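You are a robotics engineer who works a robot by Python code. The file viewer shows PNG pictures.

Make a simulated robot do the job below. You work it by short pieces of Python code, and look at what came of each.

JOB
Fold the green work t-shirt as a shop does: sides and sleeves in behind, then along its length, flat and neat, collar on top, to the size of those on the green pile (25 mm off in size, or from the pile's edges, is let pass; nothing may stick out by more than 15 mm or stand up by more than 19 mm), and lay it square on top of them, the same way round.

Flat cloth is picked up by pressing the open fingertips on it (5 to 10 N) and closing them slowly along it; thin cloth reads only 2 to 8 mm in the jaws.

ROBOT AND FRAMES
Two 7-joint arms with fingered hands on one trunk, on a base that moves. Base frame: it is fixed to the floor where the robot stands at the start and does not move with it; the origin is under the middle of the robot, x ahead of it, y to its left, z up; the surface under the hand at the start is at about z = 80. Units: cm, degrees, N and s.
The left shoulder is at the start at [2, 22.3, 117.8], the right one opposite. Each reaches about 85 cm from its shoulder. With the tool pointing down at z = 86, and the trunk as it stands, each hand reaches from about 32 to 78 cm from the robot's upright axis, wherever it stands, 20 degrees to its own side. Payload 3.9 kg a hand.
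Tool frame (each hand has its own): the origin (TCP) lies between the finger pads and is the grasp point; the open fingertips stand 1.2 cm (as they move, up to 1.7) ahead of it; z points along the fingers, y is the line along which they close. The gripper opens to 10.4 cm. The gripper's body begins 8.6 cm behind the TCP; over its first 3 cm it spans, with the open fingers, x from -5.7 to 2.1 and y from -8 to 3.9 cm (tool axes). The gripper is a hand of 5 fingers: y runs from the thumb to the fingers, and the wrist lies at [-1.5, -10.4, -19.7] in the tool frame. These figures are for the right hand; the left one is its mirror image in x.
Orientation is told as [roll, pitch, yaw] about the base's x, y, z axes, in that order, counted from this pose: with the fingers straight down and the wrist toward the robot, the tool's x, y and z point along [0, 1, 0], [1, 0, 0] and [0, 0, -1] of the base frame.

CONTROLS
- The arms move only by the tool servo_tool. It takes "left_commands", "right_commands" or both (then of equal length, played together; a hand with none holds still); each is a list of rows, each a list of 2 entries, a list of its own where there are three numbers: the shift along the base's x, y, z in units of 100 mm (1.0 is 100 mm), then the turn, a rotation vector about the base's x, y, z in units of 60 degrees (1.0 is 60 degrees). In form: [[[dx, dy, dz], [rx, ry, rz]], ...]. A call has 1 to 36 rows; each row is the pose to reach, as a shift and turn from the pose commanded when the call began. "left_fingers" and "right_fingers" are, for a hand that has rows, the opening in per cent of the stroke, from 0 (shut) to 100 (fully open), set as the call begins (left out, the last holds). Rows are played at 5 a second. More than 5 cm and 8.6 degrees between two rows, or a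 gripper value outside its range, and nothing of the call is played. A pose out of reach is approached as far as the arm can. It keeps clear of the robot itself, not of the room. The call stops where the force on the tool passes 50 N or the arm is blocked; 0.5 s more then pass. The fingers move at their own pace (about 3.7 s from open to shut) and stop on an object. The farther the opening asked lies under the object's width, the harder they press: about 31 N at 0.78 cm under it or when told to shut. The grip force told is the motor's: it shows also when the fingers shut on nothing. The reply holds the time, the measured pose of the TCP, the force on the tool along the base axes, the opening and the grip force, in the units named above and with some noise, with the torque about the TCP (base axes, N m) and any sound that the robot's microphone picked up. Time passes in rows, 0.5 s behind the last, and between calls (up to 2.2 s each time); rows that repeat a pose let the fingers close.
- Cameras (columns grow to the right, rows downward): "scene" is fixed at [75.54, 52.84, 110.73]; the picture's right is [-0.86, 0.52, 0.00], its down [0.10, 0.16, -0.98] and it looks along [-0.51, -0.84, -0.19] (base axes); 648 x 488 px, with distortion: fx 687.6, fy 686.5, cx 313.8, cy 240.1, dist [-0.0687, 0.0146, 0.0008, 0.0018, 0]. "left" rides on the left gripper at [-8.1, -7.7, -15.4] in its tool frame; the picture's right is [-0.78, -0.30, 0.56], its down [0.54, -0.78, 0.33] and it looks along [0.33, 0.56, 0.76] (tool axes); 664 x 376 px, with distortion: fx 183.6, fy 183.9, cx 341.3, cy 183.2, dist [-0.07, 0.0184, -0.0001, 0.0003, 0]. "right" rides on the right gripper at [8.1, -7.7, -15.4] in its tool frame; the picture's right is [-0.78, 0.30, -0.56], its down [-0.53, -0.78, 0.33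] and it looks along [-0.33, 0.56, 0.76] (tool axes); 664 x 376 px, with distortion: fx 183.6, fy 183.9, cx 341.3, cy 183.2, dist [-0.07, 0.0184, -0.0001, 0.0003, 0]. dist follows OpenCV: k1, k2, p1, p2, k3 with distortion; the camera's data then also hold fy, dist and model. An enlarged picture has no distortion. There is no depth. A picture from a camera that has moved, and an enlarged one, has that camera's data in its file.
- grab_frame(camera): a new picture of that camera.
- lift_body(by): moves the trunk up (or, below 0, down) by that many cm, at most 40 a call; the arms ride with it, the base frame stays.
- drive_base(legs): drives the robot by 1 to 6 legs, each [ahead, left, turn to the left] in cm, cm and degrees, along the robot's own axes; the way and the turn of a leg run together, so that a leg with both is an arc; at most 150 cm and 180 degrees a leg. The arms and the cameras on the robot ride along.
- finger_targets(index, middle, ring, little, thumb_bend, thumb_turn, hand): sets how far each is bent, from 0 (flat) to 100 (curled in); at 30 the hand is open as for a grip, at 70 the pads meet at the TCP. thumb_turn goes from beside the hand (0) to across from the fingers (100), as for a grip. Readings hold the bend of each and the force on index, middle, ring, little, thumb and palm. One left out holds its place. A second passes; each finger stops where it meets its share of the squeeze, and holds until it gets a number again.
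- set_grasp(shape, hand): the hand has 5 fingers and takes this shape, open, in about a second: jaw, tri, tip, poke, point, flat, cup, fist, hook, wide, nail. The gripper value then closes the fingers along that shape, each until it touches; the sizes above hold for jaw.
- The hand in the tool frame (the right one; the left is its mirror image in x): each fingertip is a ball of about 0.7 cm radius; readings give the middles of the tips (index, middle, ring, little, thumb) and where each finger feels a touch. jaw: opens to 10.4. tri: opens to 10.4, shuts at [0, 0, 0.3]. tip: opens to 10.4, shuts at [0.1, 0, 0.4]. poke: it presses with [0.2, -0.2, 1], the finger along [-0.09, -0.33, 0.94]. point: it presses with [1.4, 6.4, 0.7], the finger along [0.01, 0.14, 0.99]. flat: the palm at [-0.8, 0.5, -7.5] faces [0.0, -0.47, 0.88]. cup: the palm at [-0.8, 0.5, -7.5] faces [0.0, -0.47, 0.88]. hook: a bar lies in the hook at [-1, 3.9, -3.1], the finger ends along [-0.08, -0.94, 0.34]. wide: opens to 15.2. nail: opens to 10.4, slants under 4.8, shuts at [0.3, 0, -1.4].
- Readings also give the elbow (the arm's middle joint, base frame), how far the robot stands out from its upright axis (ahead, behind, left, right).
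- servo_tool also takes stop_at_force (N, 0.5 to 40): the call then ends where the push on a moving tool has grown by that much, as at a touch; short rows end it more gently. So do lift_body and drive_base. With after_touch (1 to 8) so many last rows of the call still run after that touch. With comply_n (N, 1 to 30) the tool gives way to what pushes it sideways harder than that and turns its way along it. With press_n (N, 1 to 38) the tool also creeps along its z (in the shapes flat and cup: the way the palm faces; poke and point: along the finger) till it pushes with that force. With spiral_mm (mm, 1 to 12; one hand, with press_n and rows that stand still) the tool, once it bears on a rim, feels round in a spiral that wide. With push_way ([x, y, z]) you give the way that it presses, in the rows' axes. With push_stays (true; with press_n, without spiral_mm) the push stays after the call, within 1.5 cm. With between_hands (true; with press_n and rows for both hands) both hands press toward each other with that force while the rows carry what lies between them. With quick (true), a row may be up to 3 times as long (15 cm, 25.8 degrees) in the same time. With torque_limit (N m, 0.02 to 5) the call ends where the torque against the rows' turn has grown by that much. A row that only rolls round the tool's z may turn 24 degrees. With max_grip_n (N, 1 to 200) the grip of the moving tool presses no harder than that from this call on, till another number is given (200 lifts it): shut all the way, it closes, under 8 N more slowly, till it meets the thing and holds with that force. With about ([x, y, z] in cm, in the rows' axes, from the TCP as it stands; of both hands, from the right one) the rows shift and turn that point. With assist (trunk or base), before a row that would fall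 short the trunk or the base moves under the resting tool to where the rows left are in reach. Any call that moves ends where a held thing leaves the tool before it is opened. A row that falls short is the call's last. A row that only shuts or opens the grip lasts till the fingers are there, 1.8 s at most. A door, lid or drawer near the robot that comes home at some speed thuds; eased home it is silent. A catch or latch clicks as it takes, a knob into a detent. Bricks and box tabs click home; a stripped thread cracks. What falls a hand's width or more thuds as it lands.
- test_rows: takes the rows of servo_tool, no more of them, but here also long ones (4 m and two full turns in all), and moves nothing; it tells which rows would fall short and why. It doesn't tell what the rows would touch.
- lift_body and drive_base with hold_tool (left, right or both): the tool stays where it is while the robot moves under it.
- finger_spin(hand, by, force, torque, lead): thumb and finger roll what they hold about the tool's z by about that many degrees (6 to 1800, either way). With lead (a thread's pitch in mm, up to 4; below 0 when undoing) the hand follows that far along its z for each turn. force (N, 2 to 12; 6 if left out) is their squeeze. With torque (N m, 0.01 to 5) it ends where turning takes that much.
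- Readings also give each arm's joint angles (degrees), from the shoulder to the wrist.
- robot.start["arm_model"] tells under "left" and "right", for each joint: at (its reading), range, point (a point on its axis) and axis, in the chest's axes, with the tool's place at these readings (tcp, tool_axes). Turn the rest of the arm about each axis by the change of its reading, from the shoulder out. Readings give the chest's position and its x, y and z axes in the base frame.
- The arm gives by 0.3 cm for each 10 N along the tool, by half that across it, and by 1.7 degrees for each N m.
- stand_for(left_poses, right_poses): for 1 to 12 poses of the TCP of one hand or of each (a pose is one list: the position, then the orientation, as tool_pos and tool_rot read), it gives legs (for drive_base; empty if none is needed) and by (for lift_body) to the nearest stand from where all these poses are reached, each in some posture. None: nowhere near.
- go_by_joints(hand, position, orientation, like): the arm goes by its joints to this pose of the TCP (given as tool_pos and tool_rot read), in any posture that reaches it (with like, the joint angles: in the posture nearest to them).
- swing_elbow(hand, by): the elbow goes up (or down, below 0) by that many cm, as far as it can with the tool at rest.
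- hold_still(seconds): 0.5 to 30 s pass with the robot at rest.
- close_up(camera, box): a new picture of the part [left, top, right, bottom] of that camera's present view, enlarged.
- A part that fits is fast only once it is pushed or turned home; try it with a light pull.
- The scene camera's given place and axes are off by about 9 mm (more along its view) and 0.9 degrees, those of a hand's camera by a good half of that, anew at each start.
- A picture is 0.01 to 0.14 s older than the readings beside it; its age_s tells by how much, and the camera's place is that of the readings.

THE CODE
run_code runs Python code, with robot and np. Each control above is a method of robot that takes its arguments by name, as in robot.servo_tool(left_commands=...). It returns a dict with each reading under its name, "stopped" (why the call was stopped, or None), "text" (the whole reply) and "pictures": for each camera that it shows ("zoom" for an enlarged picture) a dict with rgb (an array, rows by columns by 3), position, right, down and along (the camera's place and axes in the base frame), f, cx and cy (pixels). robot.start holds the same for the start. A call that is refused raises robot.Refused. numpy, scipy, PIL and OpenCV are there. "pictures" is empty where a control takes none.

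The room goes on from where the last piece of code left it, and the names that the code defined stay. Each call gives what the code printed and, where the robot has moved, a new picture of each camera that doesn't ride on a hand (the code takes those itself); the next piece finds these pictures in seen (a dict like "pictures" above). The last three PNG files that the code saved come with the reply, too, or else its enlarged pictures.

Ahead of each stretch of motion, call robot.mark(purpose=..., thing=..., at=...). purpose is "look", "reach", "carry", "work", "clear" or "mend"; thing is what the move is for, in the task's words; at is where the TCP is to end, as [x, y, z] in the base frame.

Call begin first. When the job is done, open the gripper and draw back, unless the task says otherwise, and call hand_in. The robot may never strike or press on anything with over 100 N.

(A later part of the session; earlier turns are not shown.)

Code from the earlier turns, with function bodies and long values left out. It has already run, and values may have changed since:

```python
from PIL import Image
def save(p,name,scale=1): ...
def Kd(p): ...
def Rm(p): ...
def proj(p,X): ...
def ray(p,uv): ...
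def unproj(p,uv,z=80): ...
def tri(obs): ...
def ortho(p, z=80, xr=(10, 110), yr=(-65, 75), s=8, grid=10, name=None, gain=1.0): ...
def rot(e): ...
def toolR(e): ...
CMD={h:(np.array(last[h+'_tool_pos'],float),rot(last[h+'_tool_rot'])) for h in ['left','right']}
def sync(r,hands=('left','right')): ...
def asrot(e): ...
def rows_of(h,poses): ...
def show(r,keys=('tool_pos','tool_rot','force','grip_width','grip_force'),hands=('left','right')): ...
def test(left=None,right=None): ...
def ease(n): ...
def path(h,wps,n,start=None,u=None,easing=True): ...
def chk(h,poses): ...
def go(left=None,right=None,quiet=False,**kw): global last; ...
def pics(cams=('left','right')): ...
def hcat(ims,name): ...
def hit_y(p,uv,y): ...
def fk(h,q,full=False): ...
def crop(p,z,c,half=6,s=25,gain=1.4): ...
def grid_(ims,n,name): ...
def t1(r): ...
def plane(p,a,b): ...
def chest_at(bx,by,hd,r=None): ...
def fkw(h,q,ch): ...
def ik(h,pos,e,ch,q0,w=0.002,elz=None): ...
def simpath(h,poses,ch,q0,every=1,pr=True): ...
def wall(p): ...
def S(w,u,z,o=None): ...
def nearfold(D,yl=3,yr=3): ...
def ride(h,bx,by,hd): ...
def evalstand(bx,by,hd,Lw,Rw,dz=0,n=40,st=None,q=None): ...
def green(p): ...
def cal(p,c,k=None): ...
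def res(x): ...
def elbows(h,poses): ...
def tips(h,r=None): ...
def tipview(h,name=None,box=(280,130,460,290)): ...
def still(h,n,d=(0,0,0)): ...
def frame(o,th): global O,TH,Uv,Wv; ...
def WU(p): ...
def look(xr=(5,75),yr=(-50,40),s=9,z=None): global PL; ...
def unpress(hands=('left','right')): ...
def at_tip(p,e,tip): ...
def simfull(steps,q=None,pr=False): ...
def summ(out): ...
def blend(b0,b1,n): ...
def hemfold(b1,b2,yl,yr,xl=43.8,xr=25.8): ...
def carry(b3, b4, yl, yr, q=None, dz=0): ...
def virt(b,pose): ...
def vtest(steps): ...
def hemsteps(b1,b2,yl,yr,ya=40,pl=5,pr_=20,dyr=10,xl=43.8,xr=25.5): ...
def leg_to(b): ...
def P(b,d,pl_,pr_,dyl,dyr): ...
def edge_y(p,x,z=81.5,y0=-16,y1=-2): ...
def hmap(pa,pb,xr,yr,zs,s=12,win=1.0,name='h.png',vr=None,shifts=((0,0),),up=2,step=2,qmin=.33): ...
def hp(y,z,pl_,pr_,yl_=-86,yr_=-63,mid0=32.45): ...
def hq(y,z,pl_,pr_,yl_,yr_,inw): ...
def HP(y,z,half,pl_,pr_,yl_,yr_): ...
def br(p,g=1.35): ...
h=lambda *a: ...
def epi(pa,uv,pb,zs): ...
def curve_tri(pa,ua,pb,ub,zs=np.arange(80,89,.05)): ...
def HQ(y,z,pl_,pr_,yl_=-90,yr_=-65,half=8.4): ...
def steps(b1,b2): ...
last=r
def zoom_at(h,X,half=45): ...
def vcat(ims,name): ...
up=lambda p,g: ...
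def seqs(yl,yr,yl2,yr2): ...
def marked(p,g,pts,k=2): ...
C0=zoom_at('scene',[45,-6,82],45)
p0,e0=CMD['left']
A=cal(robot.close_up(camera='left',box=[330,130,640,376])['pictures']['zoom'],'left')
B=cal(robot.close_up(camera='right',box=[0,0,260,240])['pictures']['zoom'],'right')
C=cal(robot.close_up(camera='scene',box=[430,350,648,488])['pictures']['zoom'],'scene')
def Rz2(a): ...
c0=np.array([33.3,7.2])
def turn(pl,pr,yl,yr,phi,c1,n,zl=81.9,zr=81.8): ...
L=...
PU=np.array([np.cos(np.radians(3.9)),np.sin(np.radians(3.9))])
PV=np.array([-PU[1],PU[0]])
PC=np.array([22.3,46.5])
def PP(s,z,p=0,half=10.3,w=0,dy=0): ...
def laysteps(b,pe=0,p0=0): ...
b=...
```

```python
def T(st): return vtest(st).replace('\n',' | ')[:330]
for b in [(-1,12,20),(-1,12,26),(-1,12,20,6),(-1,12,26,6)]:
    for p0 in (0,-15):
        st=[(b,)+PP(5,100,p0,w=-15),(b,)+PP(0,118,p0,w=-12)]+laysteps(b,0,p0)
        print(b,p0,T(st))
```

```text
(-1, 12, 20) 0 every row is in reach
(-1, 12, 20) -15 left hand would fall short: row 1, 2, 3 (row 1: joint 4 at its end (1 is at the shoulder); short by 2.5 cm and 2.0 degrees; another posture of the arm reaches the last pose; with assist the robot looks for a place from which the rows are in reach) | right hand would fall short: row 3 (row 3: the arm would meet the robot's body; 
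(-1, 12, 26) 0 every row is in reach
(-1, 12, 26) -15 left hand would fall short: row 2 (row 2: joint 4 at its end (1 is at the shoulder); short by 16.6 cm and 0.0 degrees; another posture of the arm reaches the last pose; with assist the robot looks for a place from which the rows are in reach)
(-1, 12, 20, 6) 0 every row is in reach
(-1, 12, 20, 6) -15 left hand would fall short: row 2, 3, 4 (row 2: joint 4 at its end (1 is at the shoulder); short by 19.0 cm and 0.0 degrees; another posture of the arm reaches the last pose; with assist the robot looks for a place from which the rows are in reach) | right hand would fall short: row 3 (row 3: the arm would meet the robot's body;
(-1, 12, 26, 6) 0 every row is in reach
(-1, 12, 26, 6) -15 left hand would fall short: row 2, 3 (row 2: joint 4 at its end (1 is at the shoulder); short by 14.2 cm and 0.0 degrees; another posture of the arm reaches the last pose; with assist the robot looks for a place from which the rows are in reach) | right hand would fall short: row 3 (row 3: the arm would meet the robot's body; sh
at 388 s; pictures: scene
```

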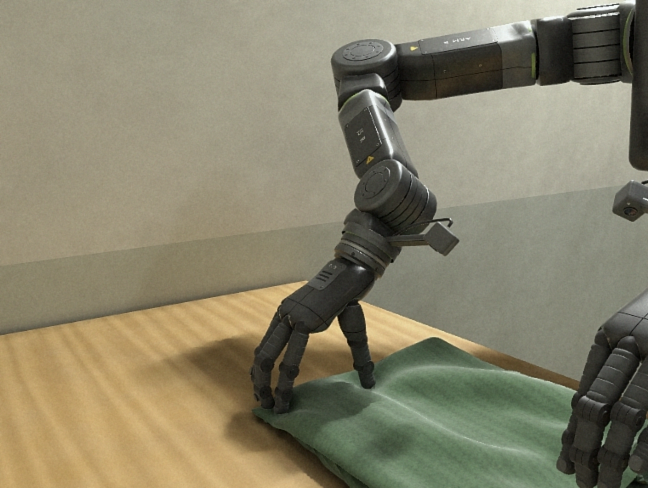

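```python
def PR(c,th,p=0,half=10.3,dl=0,dr=0,pl=None):
    v=Rz2(th)@[0,1]
    return (np.r_[np.array(c[:2])+half*v,c[2]],[0,p if pl is None else pl,th+dl]),(np.r_[np.array(c[:2])-half*v,c[2]],[0,p,th+dr])
def pickseq(b,dl=-22):
    st=[(b,(np.array([26,8,92.]),[0,0,25]),(np.array([42,-10,92.]),[0,0,35]))]
    st+=[(b,)+PR((34.2,-9,88),92.7,-10,dl=dl,dr=-3),(b,)+PR((34.2,-9,81.8),92.7,-10,dl=dl,dr=-3)]
    st+=[(b,)+PR((34.2,-7,92),84,0,dl=dl,dr=-3),(b,)+PR((34,-3,103),64,5,dl=dl,dr=-3),(b,)+PR((34,3,112),44,8,dl=dl,dr=-3),(b,)+PR((34,10,119),28,10,dl=dl,dr=-3)]
    return st
for b in [(-13,10.4,3.9),(-13,5,-5),(-13,0,-4),(-13,0,8),(-11,-3,10),(-10,0,0),(-13,-4,15)]:
    for dl in (-12,-22):
        st=pickseq(b,dl);o,q=simfull(st);print(b,dl,summ(o[1:]));print('      ',T(st))
```

```text
(-13, 10.4, 3.9) -12  l err 11.1 marg [61, 0, 48, 42, 81, 0, 6] r err 0.0 marg [61, 56, 68, 40, 43, 26, 79] wall 23.8 elz 107
       left hand would fall short: row 2, 3, 4, 5 (row 2: joint 2, 6 at its end (1 is at the shoulder); short by 8.9 cm and 27.0 degrees; another posture of the arm reaches the last pose; with assist the robot looks for a place from which the rows are in reach)
(-13, 10.4, 3.9) -22  l err 10.1 marg [64, 0, 48, 40, 83, 0, 15] r err 0.0 marg [61, 56, 68, 40, 43, 26, 79] wall 23.8 elz 105
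       left hand would fall short: row 2, 3, 4 (row 2: joint 2, 6 at its end (1 is at the shoulder); short by 8.3 cm and 21.0 degrees; another posture of the arm reaches the last pose; with assist the robot looks for a place from which the rows are in reach)
(-13, 5, -5) -12  l err 3.6 marg [57, 0, 38, 29, 76, 0, 2] r err 0.0 marg [62, 31, 69, 17, 51, 28, 74] wall 23.7 elz 108
       left hand would fall short: row 2, 3, 4 (row 2: joint 2, 6 at its end (1 is at the shoulder); short by 2.7 cm and 8.0 degrees; another posture of the arm reaches the last pose; with assist the robot looks for a place from which the rows are in reach) | right hand would fall short: row 3 (row 3: the arm would meet the other arm; 
(-13, 5, -5) -22  l err 2.7 marg [61, 0, 38, 27, 77, 0, 8] r err 0.0 marg [62, 31, 69, 17, 51, 28, 74] wall 23.7 elz 108
       left hand would fall short: row 2, 3 (row 2: joint 2, 6 at its end (1 is at the shoulder); short by 2.0 cm and 5.0 degrees; another posture of the arm reaches the last pose; with assist the robot looks for a place from which the rows are in reach) | right hand would fall short: row 3 (row 3: the arm would meet the other arm; sho
(-13, 0, -4) -12  l err 0.3 marg [57, 0, 34, 25, 76, 0, 1] r err 0.0 marg [61, 31, 69, 24, 52, 28, 81] wall 21.3 elz 107
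       every row is in reach
(-13, 0, -4) -22  l err 0.0 marg [57, 0, 31, 23, 75, 0, 6] r err 0.0 marg [61, 31, 69, 24, 52, 28, 81] wall 21.3 elz 107
       every row is in reach
(-13, 0, 8) -12  l err 4.8 marg [61, 0, 41, 34, 80, 0, 6] r err 0.0 marg [60, 48, 67, 52, 48, 26, 93] wall 18.0 elz 106
       left hand would fall short: row 2, 3, 4 (row 2: joint 2, 6 at its end (1 is at the shoulder); short by 3.9 cm and 12.0 degrees; another posture of the arm reaches the last pose; with assist the robot looks for a place from which the rows are in reach)
(-13, 0, 8) -22  l err 3.9 marg [64, 0, 41, 32, 81, 0, 13] r err 0.0 marg [60, 48, 67, 52, 48, 26, 93] wall 18.0 elz 106
       left hand would fall short: row 2, 3, 4 (row 2: joint 2, 6 at its end (1 is at the shoulder); short by 3.1 cm and 8.0 degrees; another posture of the arm reaches the last pose; with assist the robot looks for a place from which the rows are in reach)
(-11, -3, 10) -12  l err 3.3 marg [61, 0, 38, 29, 79, 0, 3] r err 0.0 marg [60, 46, 68, 51, 50, 24, 100] wall 15.4 elz 106
       left hand would fall short: row 2, 3, 4 (row 2: joint 2, 6 at its end (1 is at the shoulder); short by 2.7 cm and 8.0 degrees; another posture of the arm reaches the last pose; with assist the robot looks for a place from which the rows are in reach)
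(-11, -3, 10) -22  l err 2.5 marg [63, 0, 37, 27, 79, 0, 9] r err 0.0 marg [60, 46, 68, 51, 50, 24, 100] wall 15.4 elz 106
       left hand would fall short: row 2, 3 (row 2: joint 2, 6 at its end (1 is at the shoulder); short by 2.0 cm and 5.0 degrees; another posture of the arm reaches the last pose; with assist the robot looks for a place from which the rows are in reach)
(-10, 0, 0) -12  l err 2.1 marg [58, 0, 36, 22, 75, 0, 0] r err 0.0 marg [60, 39, 67, 52, 51, 27, 93] wall 17.9 elz 106
       left hand would fall short: row 2, 3, 4 (row 2: joint 2, 6, 7 at its end (1 is at the shoulder); short by 1.4 cm and 4.0 degrees; another posture of the arm reaches the last pose; with assist the robot looks for a place from which the rows are in reach)
(-10, 0, 0) -22  l err 1.2 marg [61, 0, 35, 21, 75, 0, 2] r err 0.0 marg [60, 39, 67, 52, 51, 27, 93] wall 17.9 elz 106
       left hand would fall short: row 2, 3 (row 2: joint 2, 6 at its end (1 is at the shoulder); short by 0.7 cm and 2.0 degrees; another posture of the arm reaches the last pose; with assist the robot looks for a place from which the rows are in reach)
(-13, -4, 15) -12  l err 4.6 marg [62, 0, 41, 36, 82, 0, 9] r err 0.0 marg [61, 50, 68, 51, 48, 22, 99] wall 15.4 elz 107
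       left hand would fall short: row 2, 3, 4 (row 2: joint 2, 6 at its end (1 is at the shoulder); short by 3.6 cm and 11.0 degrees; another posture of the arm reaches the last pose; with assist the robot looks for a place from which the rows are in reach)
(-13, -4, 15) -22  l err 3.5 marg [66, 0, 41, 35, 82, 0, 17] r err 0.0 marg [61, 50, 68, 51, 48, 22, 99] wall 15.4 elz 107
       left hand would fall short: row 2, 3, 4 (row 2: joint 2, 6 at its end (1 is at the shoulder); short by 2.8 cm and 7.0 degrees; another posture of the arm reaches the last pose; with assist the robot looks for a place from which the rows are in reach)
at 388 s; pictures: scene
```

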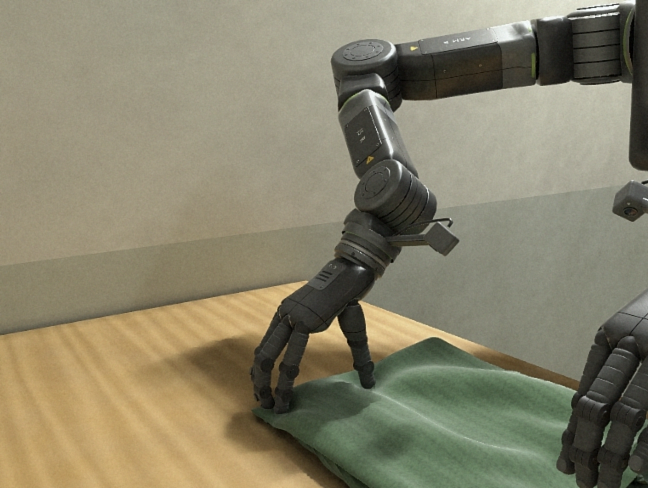

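```python
res_=[]
for bx in (-13,-16):
  for by in (0,-4):
    for hd in (-4,-10):
        b=(bx,by,hd);st=pickseq(b,-14);o,q=simfull(st)
        print(b,'pick',[o[2][h]['marg'].round().astype(int).tolist() for h in ('left','right')],'all',summ(o[1:]));print('      ',T(st)[:150])
```

```text
(-13, 0, -4) pick [[96, 0, 35, 55, 91, 0, 5], [103, 31, 79, 24, 52, 44, 81]] all  l err 0.2 marg [58, 0, 34, 24, 77, 0, 2] r err 0.0 marg [61, 31, 69, 24, 52, 28, 81] wall 21.3 elz 107
       every row is in reach
(-13, 0, -10) pick [[94, 6, 35, 61, 86, 0, 0], [99, 17, 82, 5, 55, 40, 72]] all  l err 0.8 marg [55, 6, 34, 20, 74, 0, 0] r err 1.1 marg [62, 17, 71, 5, 55, 29, 72] wall 23.6 elz 109
       left hand would fall short: row 4 (row 4: joint 2, 7 at its end (1 is at the shoulder); short by 9.7 cm and 12.0 degrees; another posture of the arm r
(-13, -4, -4) pick [[90, 6, 30, 67, 83, 4, 0], [103, 26, 80, 23, 54, 46, 83]] all  l err 0.5 marg [52, 6, 30, 21, 75, 0, 0] r err 0.0 marg [61, 25, 69, 23, 54, 28, 83] wall 20.1 elz 107
       every row is in reach
(-13, -4, -10) pick [[94, 13, 36, 68, 87, 0, 0], [99, 13, 83, 5, 56, 43, 74]] all  l err 2.1 marg [54, 13, 34, 17, 75, 0, 0] r err 1.2 marg [61, 13, 71, 5, 56, 29, 74] wall 22.4 elz 109
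       left hand would fall short: row 2, 3, 4 (row 2: joint 6, 7 at its end (1 is at the shoulder); short by 4.2 cm and 13.0 degrees; another posture of the
(-16, 0, -4) pick [[98, 0, 39, 49, 97, 0, 12], [99, 22, 83, 5, 54, 41, 72]] all  l err 0.3 marg [58, 0, 34, 30, 80, 0, 9] r err 1.6 marg [62, 22, 70, 5, 54, 29, 72] wall 24.2 elz 109
       left hand would fall short: row 2, 3, 4 (row 2: the arm would meet the other arm; short by 1.9 cm and 6.0 degrees; another posture of the arm reaches 
(-16, 0, -10) pick [[91, 4, 29, 54, 82, 5, 6], [98, 17, 83, 5, 55, 42, 72]] all  l err 0.0 marg [50, 4, 29, 25, 76, 0, 3] r err 4.5 marg [60, 3, 67, 0, 55, 32, 72] wall 33.1 elz 110
       left hand would fall short: row 2, 4 (row 2: the arm would meet the other arm; short by 1.9 cm and 6.0 degrees; another posture of the arm reaches the
(-16, -4, -4) pick [[91, 5, 30, 60, 85, 5, 6], [99, 19, 83, 5, 55, 44, 75]] all  l err 0.0 marg [52, 5, 30, 27, 77, 0, 5] r err 1.7 marg [61, 19, 69, 5, 55, 29, 75] wall 23.0 elz 109
       right hand would fall short: row 3 (row 3: the arm is stretched; short by 5.7 cm and 0.0 degrees; another posture of the arm reaches the last pose; wi
(-16, -4, -10) pick [[90, 12, 30, 66, 83, 5, 1], [99, 13, 83, 5, 56, 45, 75]] all  l err 0.2 marg [49, 12, 30, 22, 76, 0, 0] r err 3.5 marg [60, 10, 69, 5, 56, 31, 75] wall 25.8 elz 110
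       left hand would fall short: row 2, 4 (row 2: the arm would meet the other arm; short by 1.8 cm and 6.0 degrees; another posture of the arm reaches the
at 388 s; pictures: scene
```

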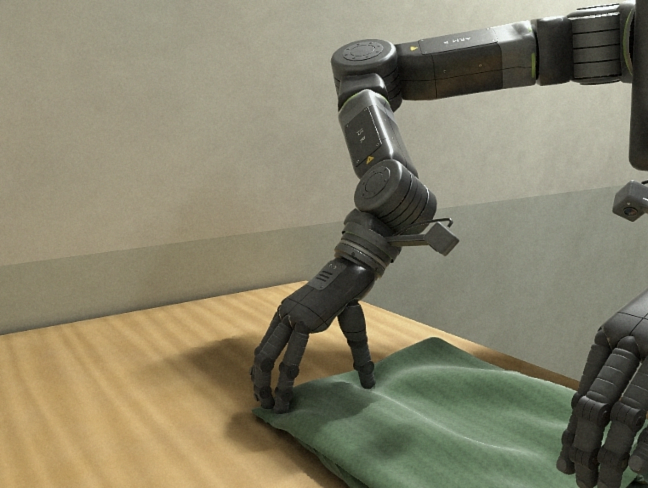

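```python
bP=(-13,-2.5,-3)
hl,hr=PR((34.2,-9.5,92),92.7,-5,dl=-22,dr=-4)
vl,vr=virt(bP,hl),virt(bP,hr);print(vl[0],vr[0])
robot.mark(purpose='reach',thing='fold of the t-shirt',at=[44.5,-8.6,81.8])
L=path('left',[((28,18,93),[0,-5,25]),vl],18);R=path('right',[((39.5,-6.8,87),[0,0,2]),((44,-4,92),[0,-3,45]),vr],18)
t=test(left=L,right=R)['text'];print(t[:300]);o=elbows('right',R)
if t.startswith('every'):
    r=go(left=L,right=R,left_fingers=45,right_fingers=45)
    C=zoom_at('scene',[45,-6,82],45);hcat([br(C0,1.6),br(C,1.6)],'c.png')
    print(leg_to(bP))
```

```text
[24.42334523  7.39343931 92.        ] [44.73486359 10.82887549 92.        ]
every row is in reach
left fingertips at the last pose, as now bent (base frame): [[26.1, 13.0, 92.1], [24.5, 13.6, 92.2], [22.9, 14.0, 92.6], [21.3, 13.9, 94.5], [23.1, 1.9, 91.3]]
right fingertips at the last pose, as now bent (base frame): [[43.5, 15.9, 92.0], [45.2, 16.7, 92.0], [46.9, 16.9, 92.
right err 0.00 min wall 22.5 min elbow z 114.5 end elbow [ 22.  -17.2 114.5] q [ 82.  17. -88.  49. 123. -65. -71.]
t 392.0 stopped None
  left {'tool_pos': [24.36, 7.55, 92.09], 'tool_rot': [-0.1, -5.3, 77.4], 'force': [-0.2, 0.0, -0.1], 'grip_width': 4.62, 'grip_force': 0.1}
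  right {'tool_pos': [44.59, 10.72, 91.98], 'tool_rot': [-0.1, -4.0, 95.4], 'force': [0.3, -0.6, 0.3], 'grip_width': 4.65, 'grip_force': 0.1}
[0.018770857349653235, -12.89833776682398, -6.9]
at 392 s; pictures: scene, c.png
```

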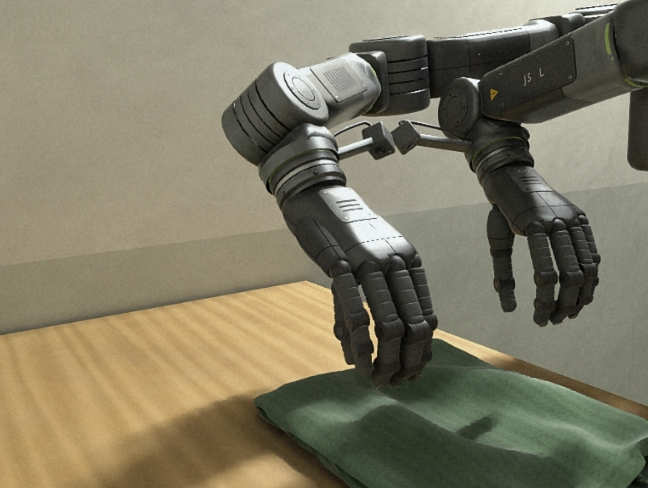

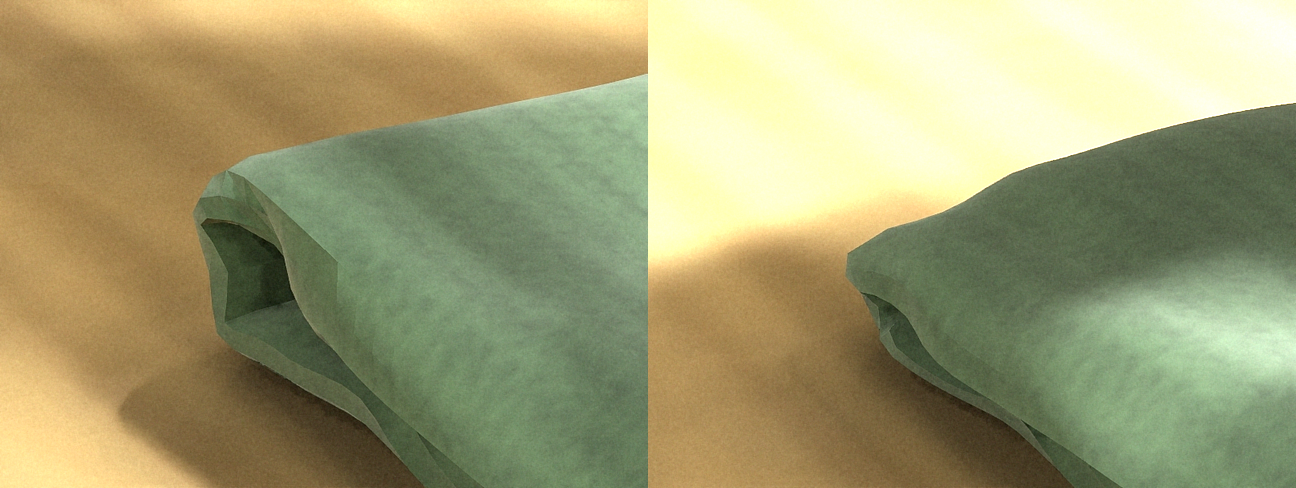

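```python
P1=pics();P1={c:cal(P1[c],c) for c in P1}
r=robot.drive_base(legs=[leg_to(bP)]);last=r;sync(r);show(r);print(r['robot x, y, heading'],r['right_elbow'])
look(xr=(14,54),yr=(-20,30),s=13,z=82)
hcat([ortho(P1[c],z=82,xr=(14,54),yr=(-20,30),s=13,grid=5,gain=1.3) for c in P1],'p.png')
```

```text
t 393.9 stopped None
  left {'tool_pos': [23.85, -10.13, 92.04], 'tool_rot': [0.2, -5.2, 70.8], 'force': [-0.3, 0.1, 0.0], 'grip_width': 4.62, 'grip_force': 0.1}
  right {'tool_pos': [44.39, -9.44, 91.99], 'tool_rot': [-0.1, -4.1, 88.4], 'force': [0.2, -0.6, 0.1], 'grip_width': 4.65, 'grip_force': 0.1}
[-12.9, -2.64, -3.0] [18.7, -34.7, 115.5]
at 394 s; pictures: scene, g.png, o.png, p.png
```

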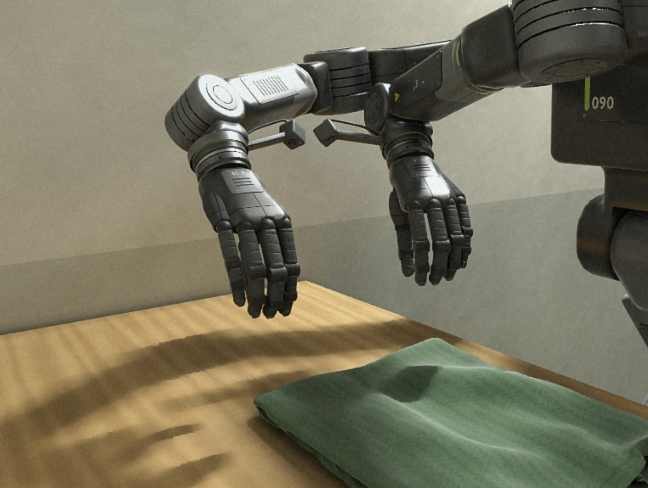

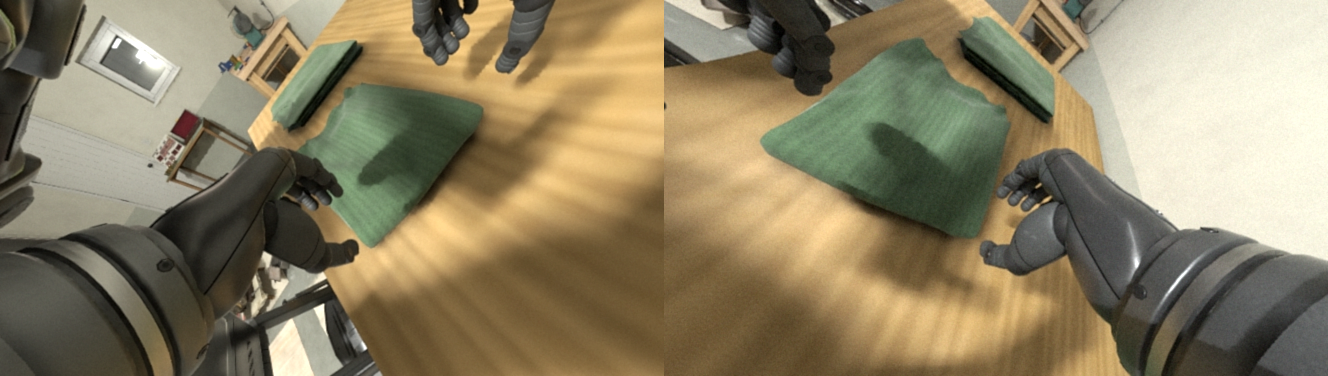

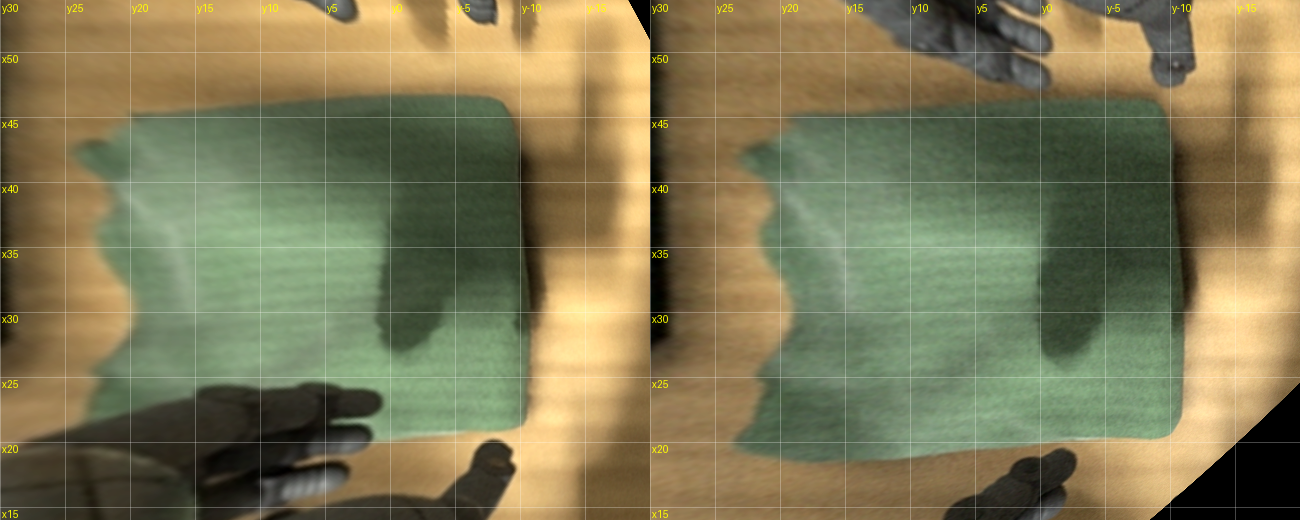

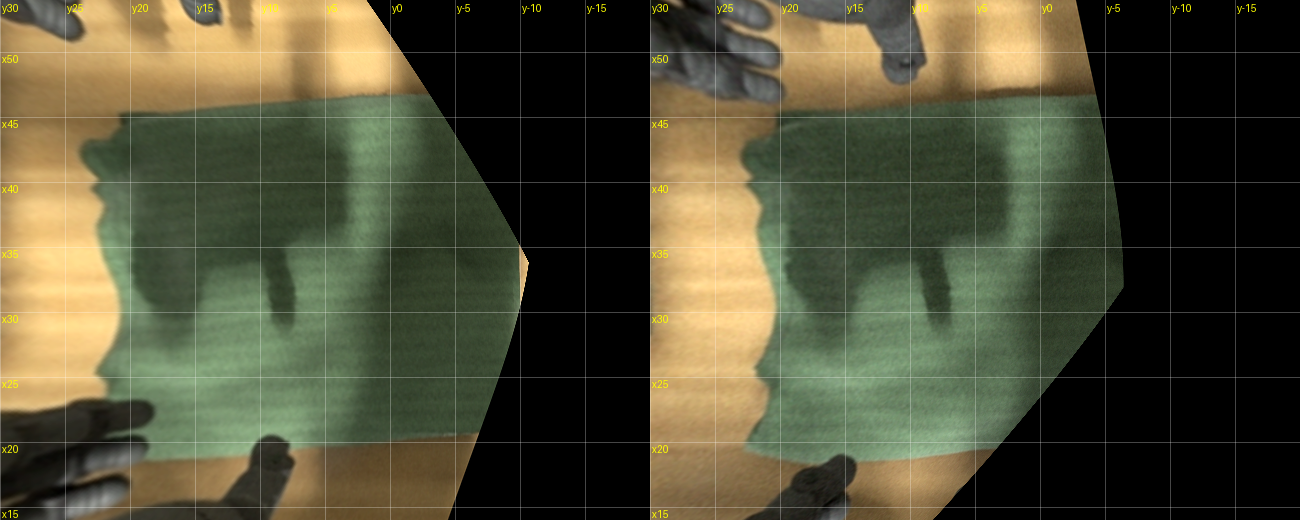

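```python
gl=(np.array([23.8,-9.25,81.65]),[0,-10,72]);gr=(np.array([43.9,-8.35,81.65]),[0,-10,90])
L=path('left',[(gl[0]+[0,-0.3,4],gl[1]),gl],11);R=path('right',[(gr[0]+[0,-0.3,4],gr[1]),gr],11)
L2=path('left',[(gl[0]+[0.6,1.9,0.2],gl[1])],4,start=L[-1]);R2=path('right',[(gr[0]+[0,2,0.2],gr[1])],4,start=R[-1])
t=test(left=L+L2,right=R+R2)['text'];print(t[:400])
if t.startswith('every'):
    r=go(left=L,right=R,left_fingers=42,right_fingers=42)
    print(tips('left').round(1),tips('right').round(1),r['left_joint angles'])
    vcat([tipview('left',box=(280,150,440,280)).resize((1100,625),Image.LANCZOS),tipview('right',box=(250,150,410,280)).resize((1100,625),Image.LANCZOS)],'a.png')
    C=zoom_at('scene',[45,-8,82],45);br(C,1.6).save('c.png')
```

```text
every row is in reach
left fingertips at the last pose, as now bent (base frame): [[25.9, -4.5, 82.0], [24.3, -3.9, 82.0], [22.7, -3.4, 82.4], [21.2, -2.9, 83.6], [23.5, -10.0, 81.0]]
right fingertips at the last pose, as now bent (base frame): [[43.3, -3.1, 82.0], [45.0, -3.2, 82.0], [46.6, -3.1, 82.3], [48.2, -3.2, 83.6], [43.9, -9.2, 81.0]]
t 396.5 stopped None
  left {'tool_pos': [23.83, -9.15, 81.75], 'tool_rot': [0.1, -9.8, 72.0], 'force': [-0.9, -0.4, 3.3], 'grip_width': 4.38, 'grip_force': 0.0}
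  right {'tool_pos': [43.89, -8.21, 81.75], 'tool_rot': [0.0, -10.0, 89.8], 'force': [0.2, -0.4, 1.0], 'grip_width': 4.41, 'grip_force': 0.1}
[[ 25.4  -6.5  81.8]
 [ 23.7  -6.1  81.9]
 [ 22.1  -5.6  82.2]
 [ 20.7  -5.1  83.5]
 [ 22.9 -11.9  80.9]] [[ 43.3  -5.3  81.9]
 [ 45.   -5.2  81.9]
 [ 46.6  -5.3  82.2]
 [ 48.1  -5.3  83.5]
 [ 43.9 -11.   80.9]] [74.8, -16.9, -111.4, 70.4, 69.3, -115.2, 166.5]
at 396 s; pictures: scene, a.png, c.png
```

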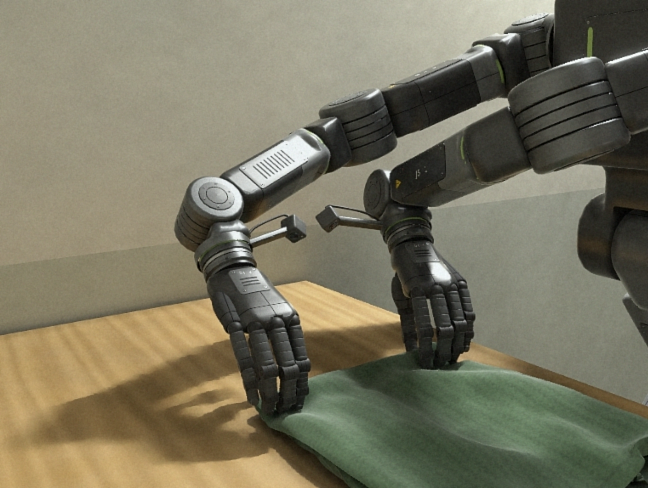

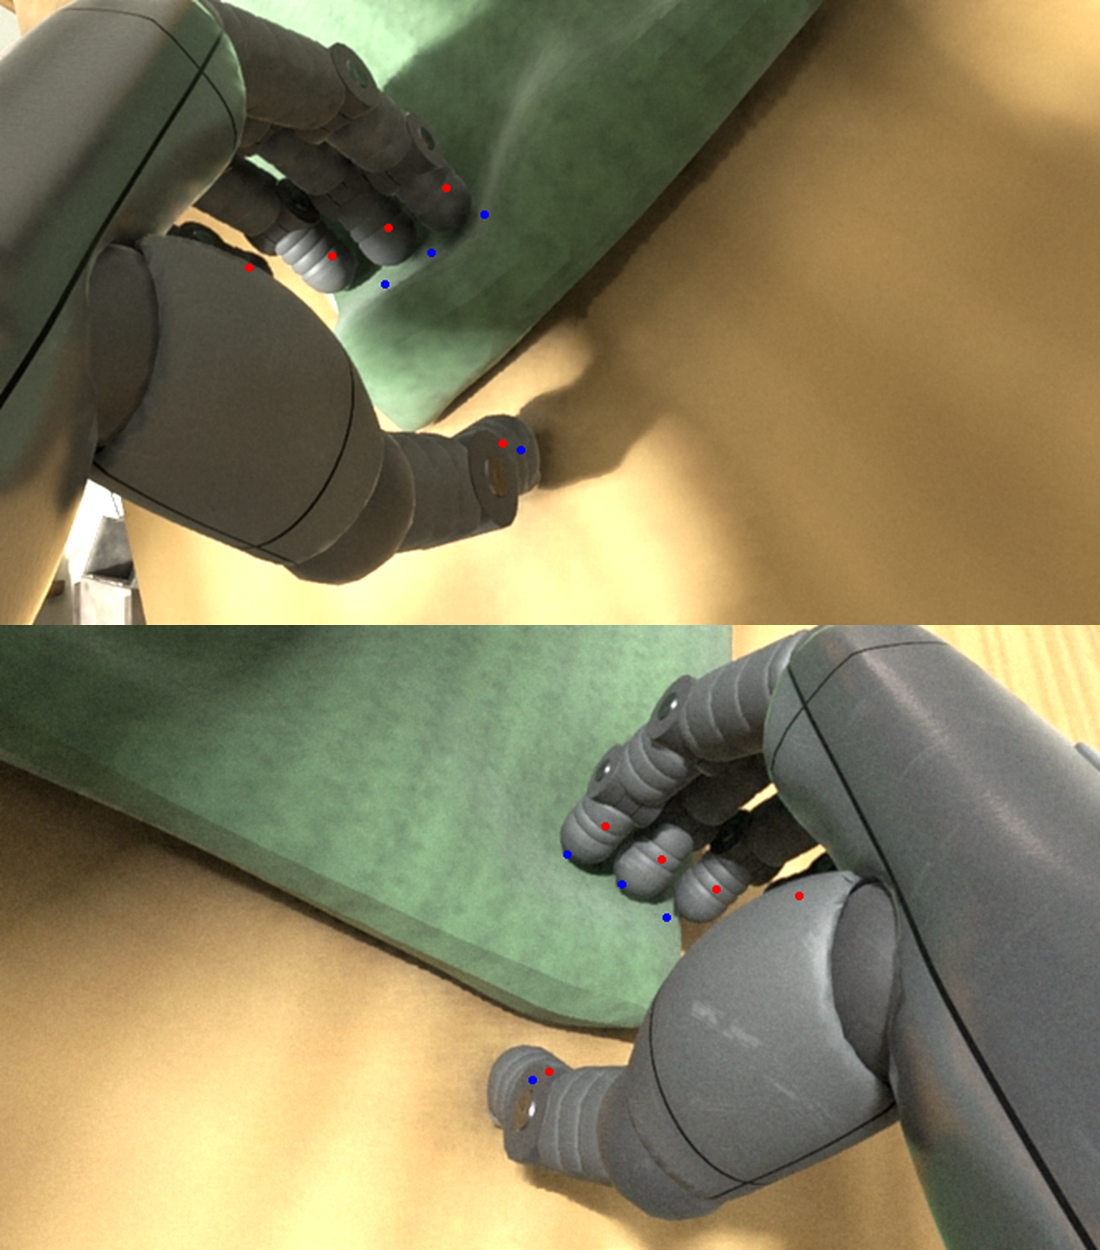

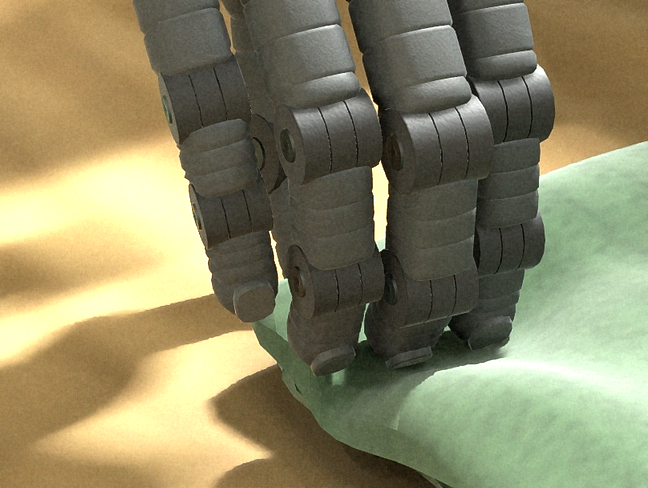

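```python
r=go(left=still('left',8,(0.6,1.9,0.15)),right=still('right',8,(0,2.0,0.1)),left_fingers=0,right_fingers=0)
print(r['left_fingertips'],r['right_fingertips'])
robot.mark(purpose='carry',thing='folded t-shirt',at=[57,48.8,86])
L=path('left',[((24.3,-6.6,87),[0,-2,70])],6);R=path('right',[((44.0,-6.3,87),[0,-2,88])],6)
t=test(left=L,right=R)['text'];print(t[:100])
if t.startswith('every'): r=go(left=L,right=R)
vcat([tipview('left',box=(280,100,520,300)).resize((1100,625),Image.LANCZOS),tipview('right',box=(170,100,410,300)).resize((1100,625),Image.LANCZOS)],'a.png')
C=cal(robot.close_up(camera='scene',box=[220,270,520,470])['pictures']['zoom'],'scene')
br(C,1.6).resize((1296,976),Image.LANCZOS).save('c.png')
```

```text
t 398.6 stopped None
  left {'tool_pos': [24.44, -7.24, 81.98], 'tool_rot': [-0.1, -9.9, 72.0], 'force': [0.9, 0.0, 4.8], 'grip_width': 0.0, 'grip_force': 27.0}
  right {'tool_pos': [43.91, -6.21, 81.96], 'tool_rot': [0.0, -10.0, 89.7], 'force': [-0.6, -0.5, 4.8], 'grip_width': 0.0, 'grip_force': 16.4}
[[-0.55, 0.4, 0.53], [1.2, 0.6, 0.43], [2.75, 0.38, -0.01], [4.36, 0.16, -1.22], [-0.13, -1.73, 0.33]] [[0.63, 0.41, 0.4], [-1.16, 0.4, 0.6], [-2.78, 0.28, 0.09], [-4.25, 0.29, -1.15], [0.02, -1.86, 0.49]]
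every row is in reach
left fingertips at the last pose, as now bent (base frame): [[25.0, -6.0, 86.5
t 400.9 stopped None
  left {'tool_pos': [24.29, -6.41, 87.05], 'tool_rot': [0.1, -2.0, 70.2], 'force': [-0.2, 0.1, -0.6], 'grip_width': 0.0, 'grip_force': 31.1}
  right {'tool_pos': [44.02, -6.14, 86.96], 'tool_rot': [0.0, -1.9, 88.1], 'force': [-0.1, -0.3, -0.2], 'grip_width': 0.0, 'grip_force': 31.1}
at 401 s; pictures: scene, a.png, c.png
```

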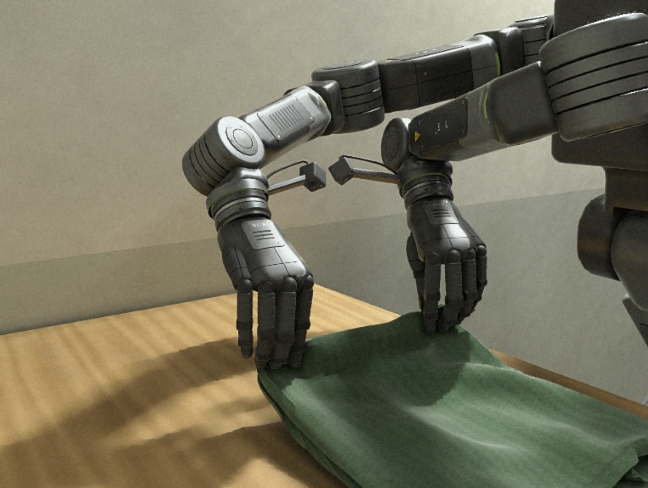

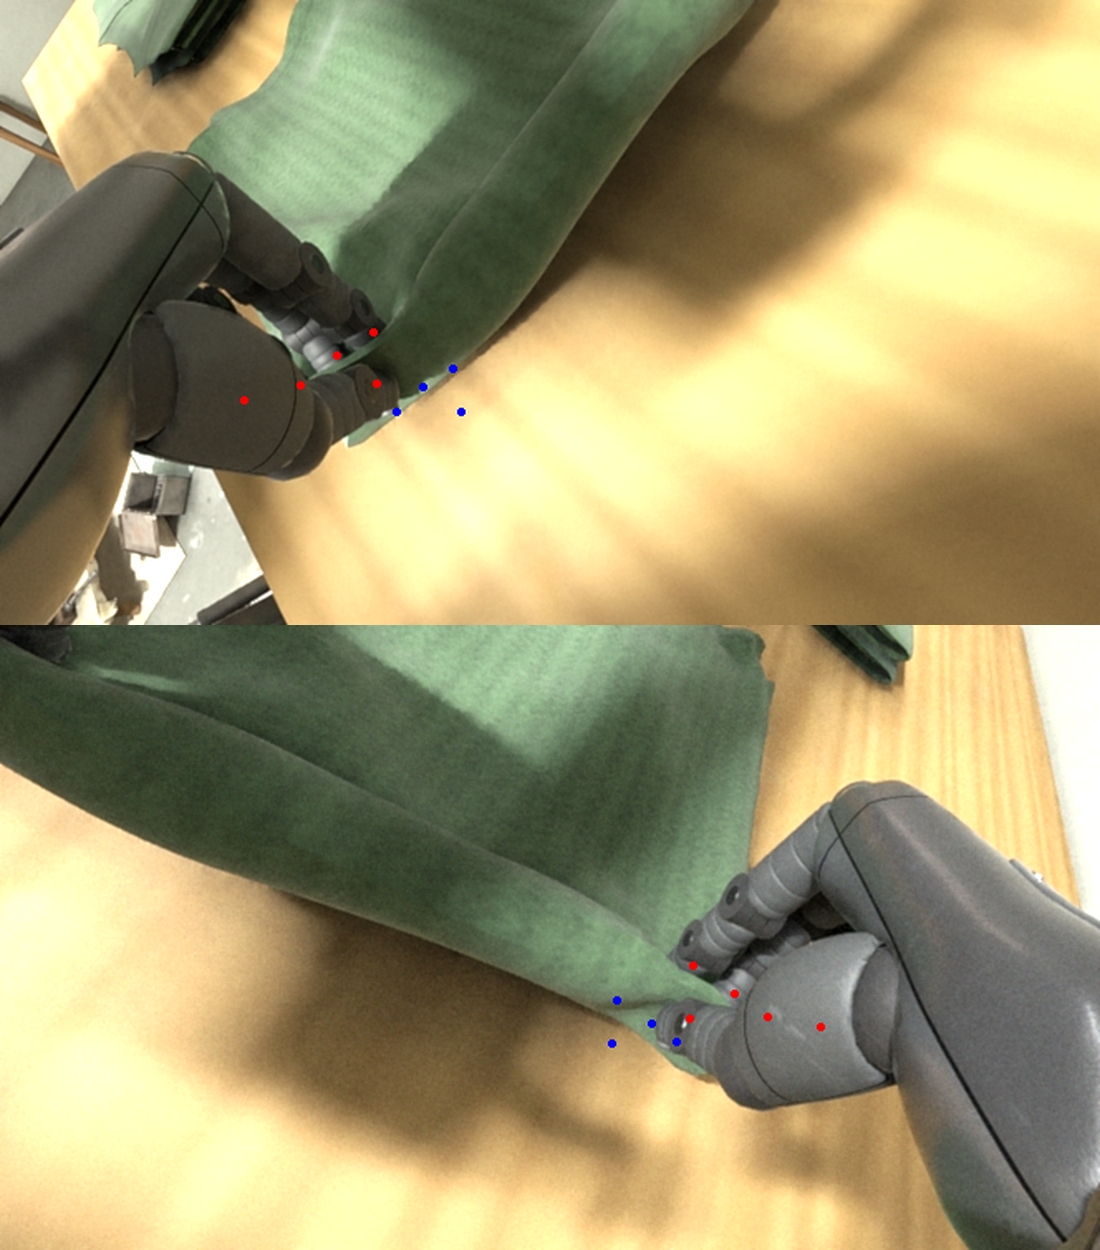

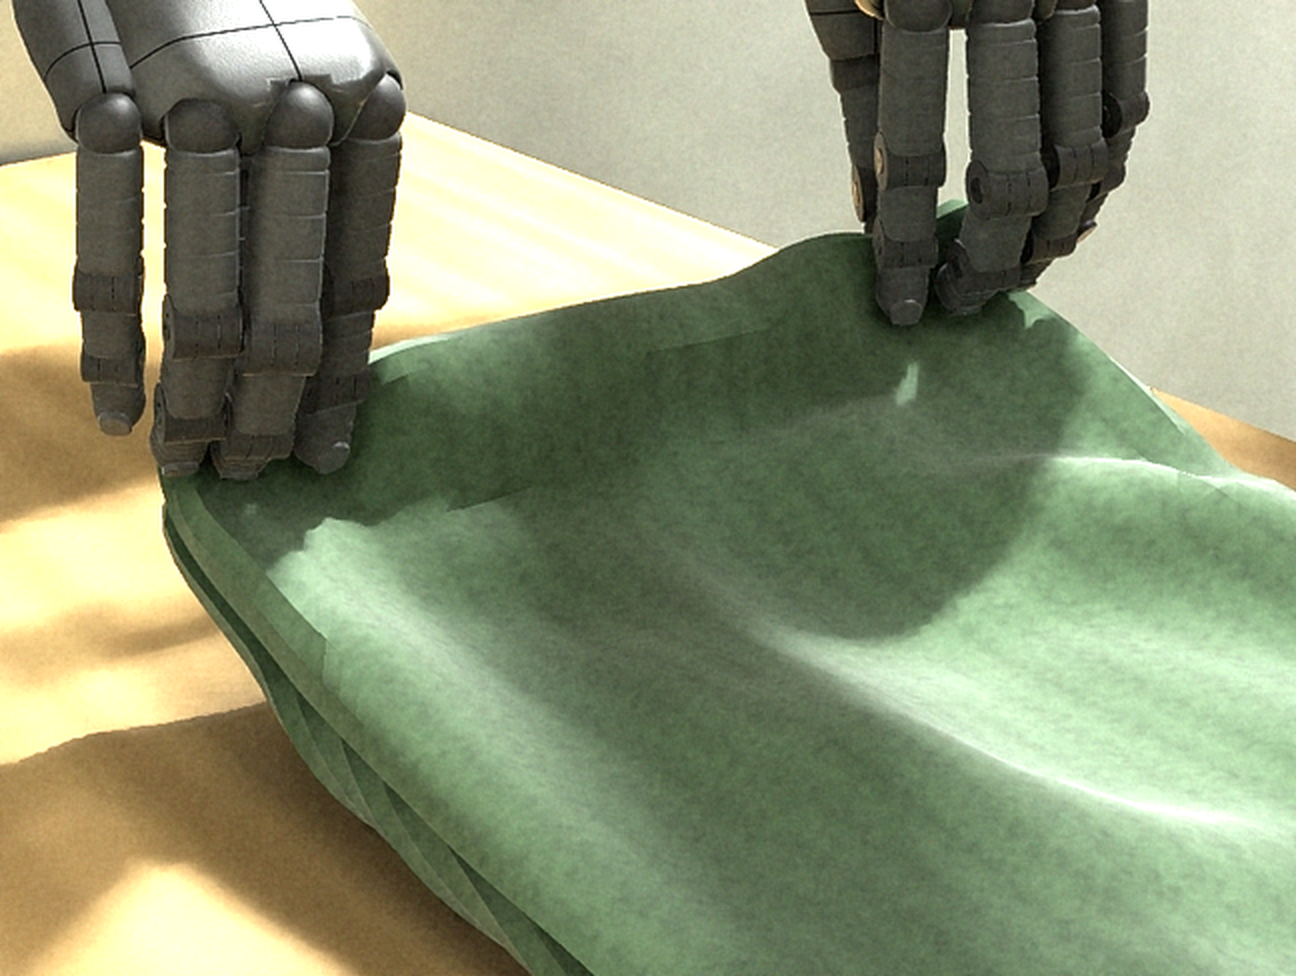

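```python
bL=(-1,12,22)
def PPs(s,z,p=0,w=0,th=3.9): 
    c=PC+s*PU+w*PV
    return PR((c[0],c[1],z),th,p,half=10.0,dl=-6,dr=4)
pre=PPs(-5,119,5);vl,vr=virt(bL,pre[0]),virt(bL,pre[1]);print(vl[0],vr[0],vl[1].as_euler('xyz',degrees=True))
W=[PR((34.1,-5.5,95),81,3,half=9.9,dl=-20,dr=-2),PR((34,-4,104),64,8,half=9.95,dl=-16,dr=0),PR((33.5,-2,112),45,10,half=10,dl=-12,dr=2),PR((32,2,118.5),25,10,half=10,dl=-8,dr=3),PR((26,11,119.5),2,7,half=10,dl=-6,dr=4),(vl,vr)]
uu=[0,.14,.32,.5,.66,.83,1]
L=path('left',[w[0] for w in W],34,u=uu);R=path('right',[w[1] for w in W],34,u=uu)
print(test(left=L,right=R)['text'][:300]);o=elbows('right',R);o=elbows('left',L)
print([round(float(np.linalg.norm(a[0]-b_[0])),1) for a,b_ in zip(L,R)])
lay=[(-5,119,5),(-5,116,5),(-2.5,113.3,5),(4,112,5),(10,108.5,5),(20,99.5,5),(28,91.3,3),(33,85.6,0)]
st=[(tuple(last['robot x, y, heading']),)+w for w in W]+[(bL,)+PPs(*a) for a in lay]
print(T(st));o,q=simfull(st);print(summ(o[6:]))
```

```text
[ 21.74250188  29.92013254 119.        ] [ 14.54256571  11.26106185 119.        ] [-1.59027734e-15  5.00000000e+00 -2.71000000e+01]
every row is in reach
left fingertips at the last pose, as now bent (base frame): [[22.0, 29.3, 118.4], [22.6, 30.9, 118.5], [23.1, 32.6, 118.9], [24.0, 33.8, 120.2], [20.6, 30.6, 118.8]]
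right fingertips at the last pose, as now bent (base frame): [[15.2, 11.9, 118.5], [14.4, 10.1, 118.6], [13.7, 8
right err 0.00 min wall 19.8 min elbow z 113.8 end elbow [  0.6 -16.1 148.6] q [ 159.  -14. -103.   94.  127.  -76.  108.]
left err 0.00 min wall 69.3 min elbow z 114.4 end elbow [ -3.7  51.6 121.9] q [105.  84. -63. 119. 105. -93.  15.]
[19.7, 19.7, 19.7, 19.7, 19.7, 19.8, 19.8, 19.9, 19.9, 19.8, 19.9, 19.9, 19.9, 19.9, 19.9, 19.9, 20.0, 20.0, 19.9, 19.8, 19.9, 20.1, 20.2, 20.1, 20.0, 20.0, 20.0, 20.0, 20.0, 20.0, 20.0, 20.0, 20.0, 20.0]
every row is in reach
 l err 0.0 marg [63, 48, 65, 21, 59, 22, 156] r err 0.0 marg [10, 7, 0, 45, 36, 39, 60] wall 61.8 elz 111
at 401 s; pictures: scene
```

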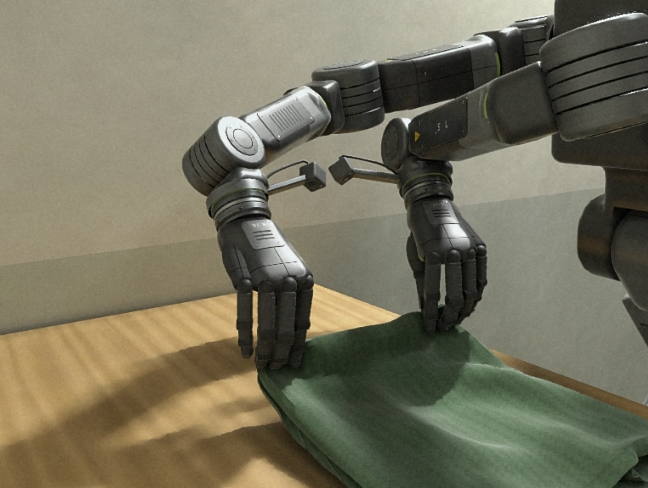

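```python
uu=[0,.2,.47,.74,1]
L=path('left',[w[0] for w in W[:4]],26,u=uu);R=path('right',[w[1] for w in W[:4]],26,u=uu)
t=test(left=L,right=R)['text'];print(t[:60])
if t.startswith('every'): r=go(left=L,right=R)
print(r['right_elbow'],r['left_joint angles'],r['right_joint angles'])
PL=pics();PL={c:cal(PL[c],c) for c in PL}
hcat([br(PL[c],1.3) for c in PL],'g.png')
C=cal(robot.close_up(camera='scene',box=[230,60,648,460])['pictures']['zoom'],'scene')
br(C,1.7).resize((1296,976),Image.LANCZOS).save('c.png')
```

```text
every row is in reach
left fingertips at the last pose, as n
t 407.5 stopped None
  left {'tool_pos': [27.71, 11.18, 118.52], 'tool_rot': [-0.4, 10.2, 17.1], 'force': [-0.2, -0.2, -0.7], 'grip_width': 0.0, 'grip_force': 31.0}
  right {'tool_pos': [36.19, -6.9, 118.54], 'tool_rot': [0.0, 10.1, 28.0], 'force': [0.2, -0.5, -0.5], 'grip_width': 0.0, 'grip_force': 31.1}
[11.9, -35.3, 139.19] [125.4, 42.7, -91.4, 113.9, 94.6, -99.6, 89.1] [130.8, 19.2, -110.8, 84.2, 114.2, -65.1, 29.8]
at 408 s; pictures: scene, g.png, c.png
```

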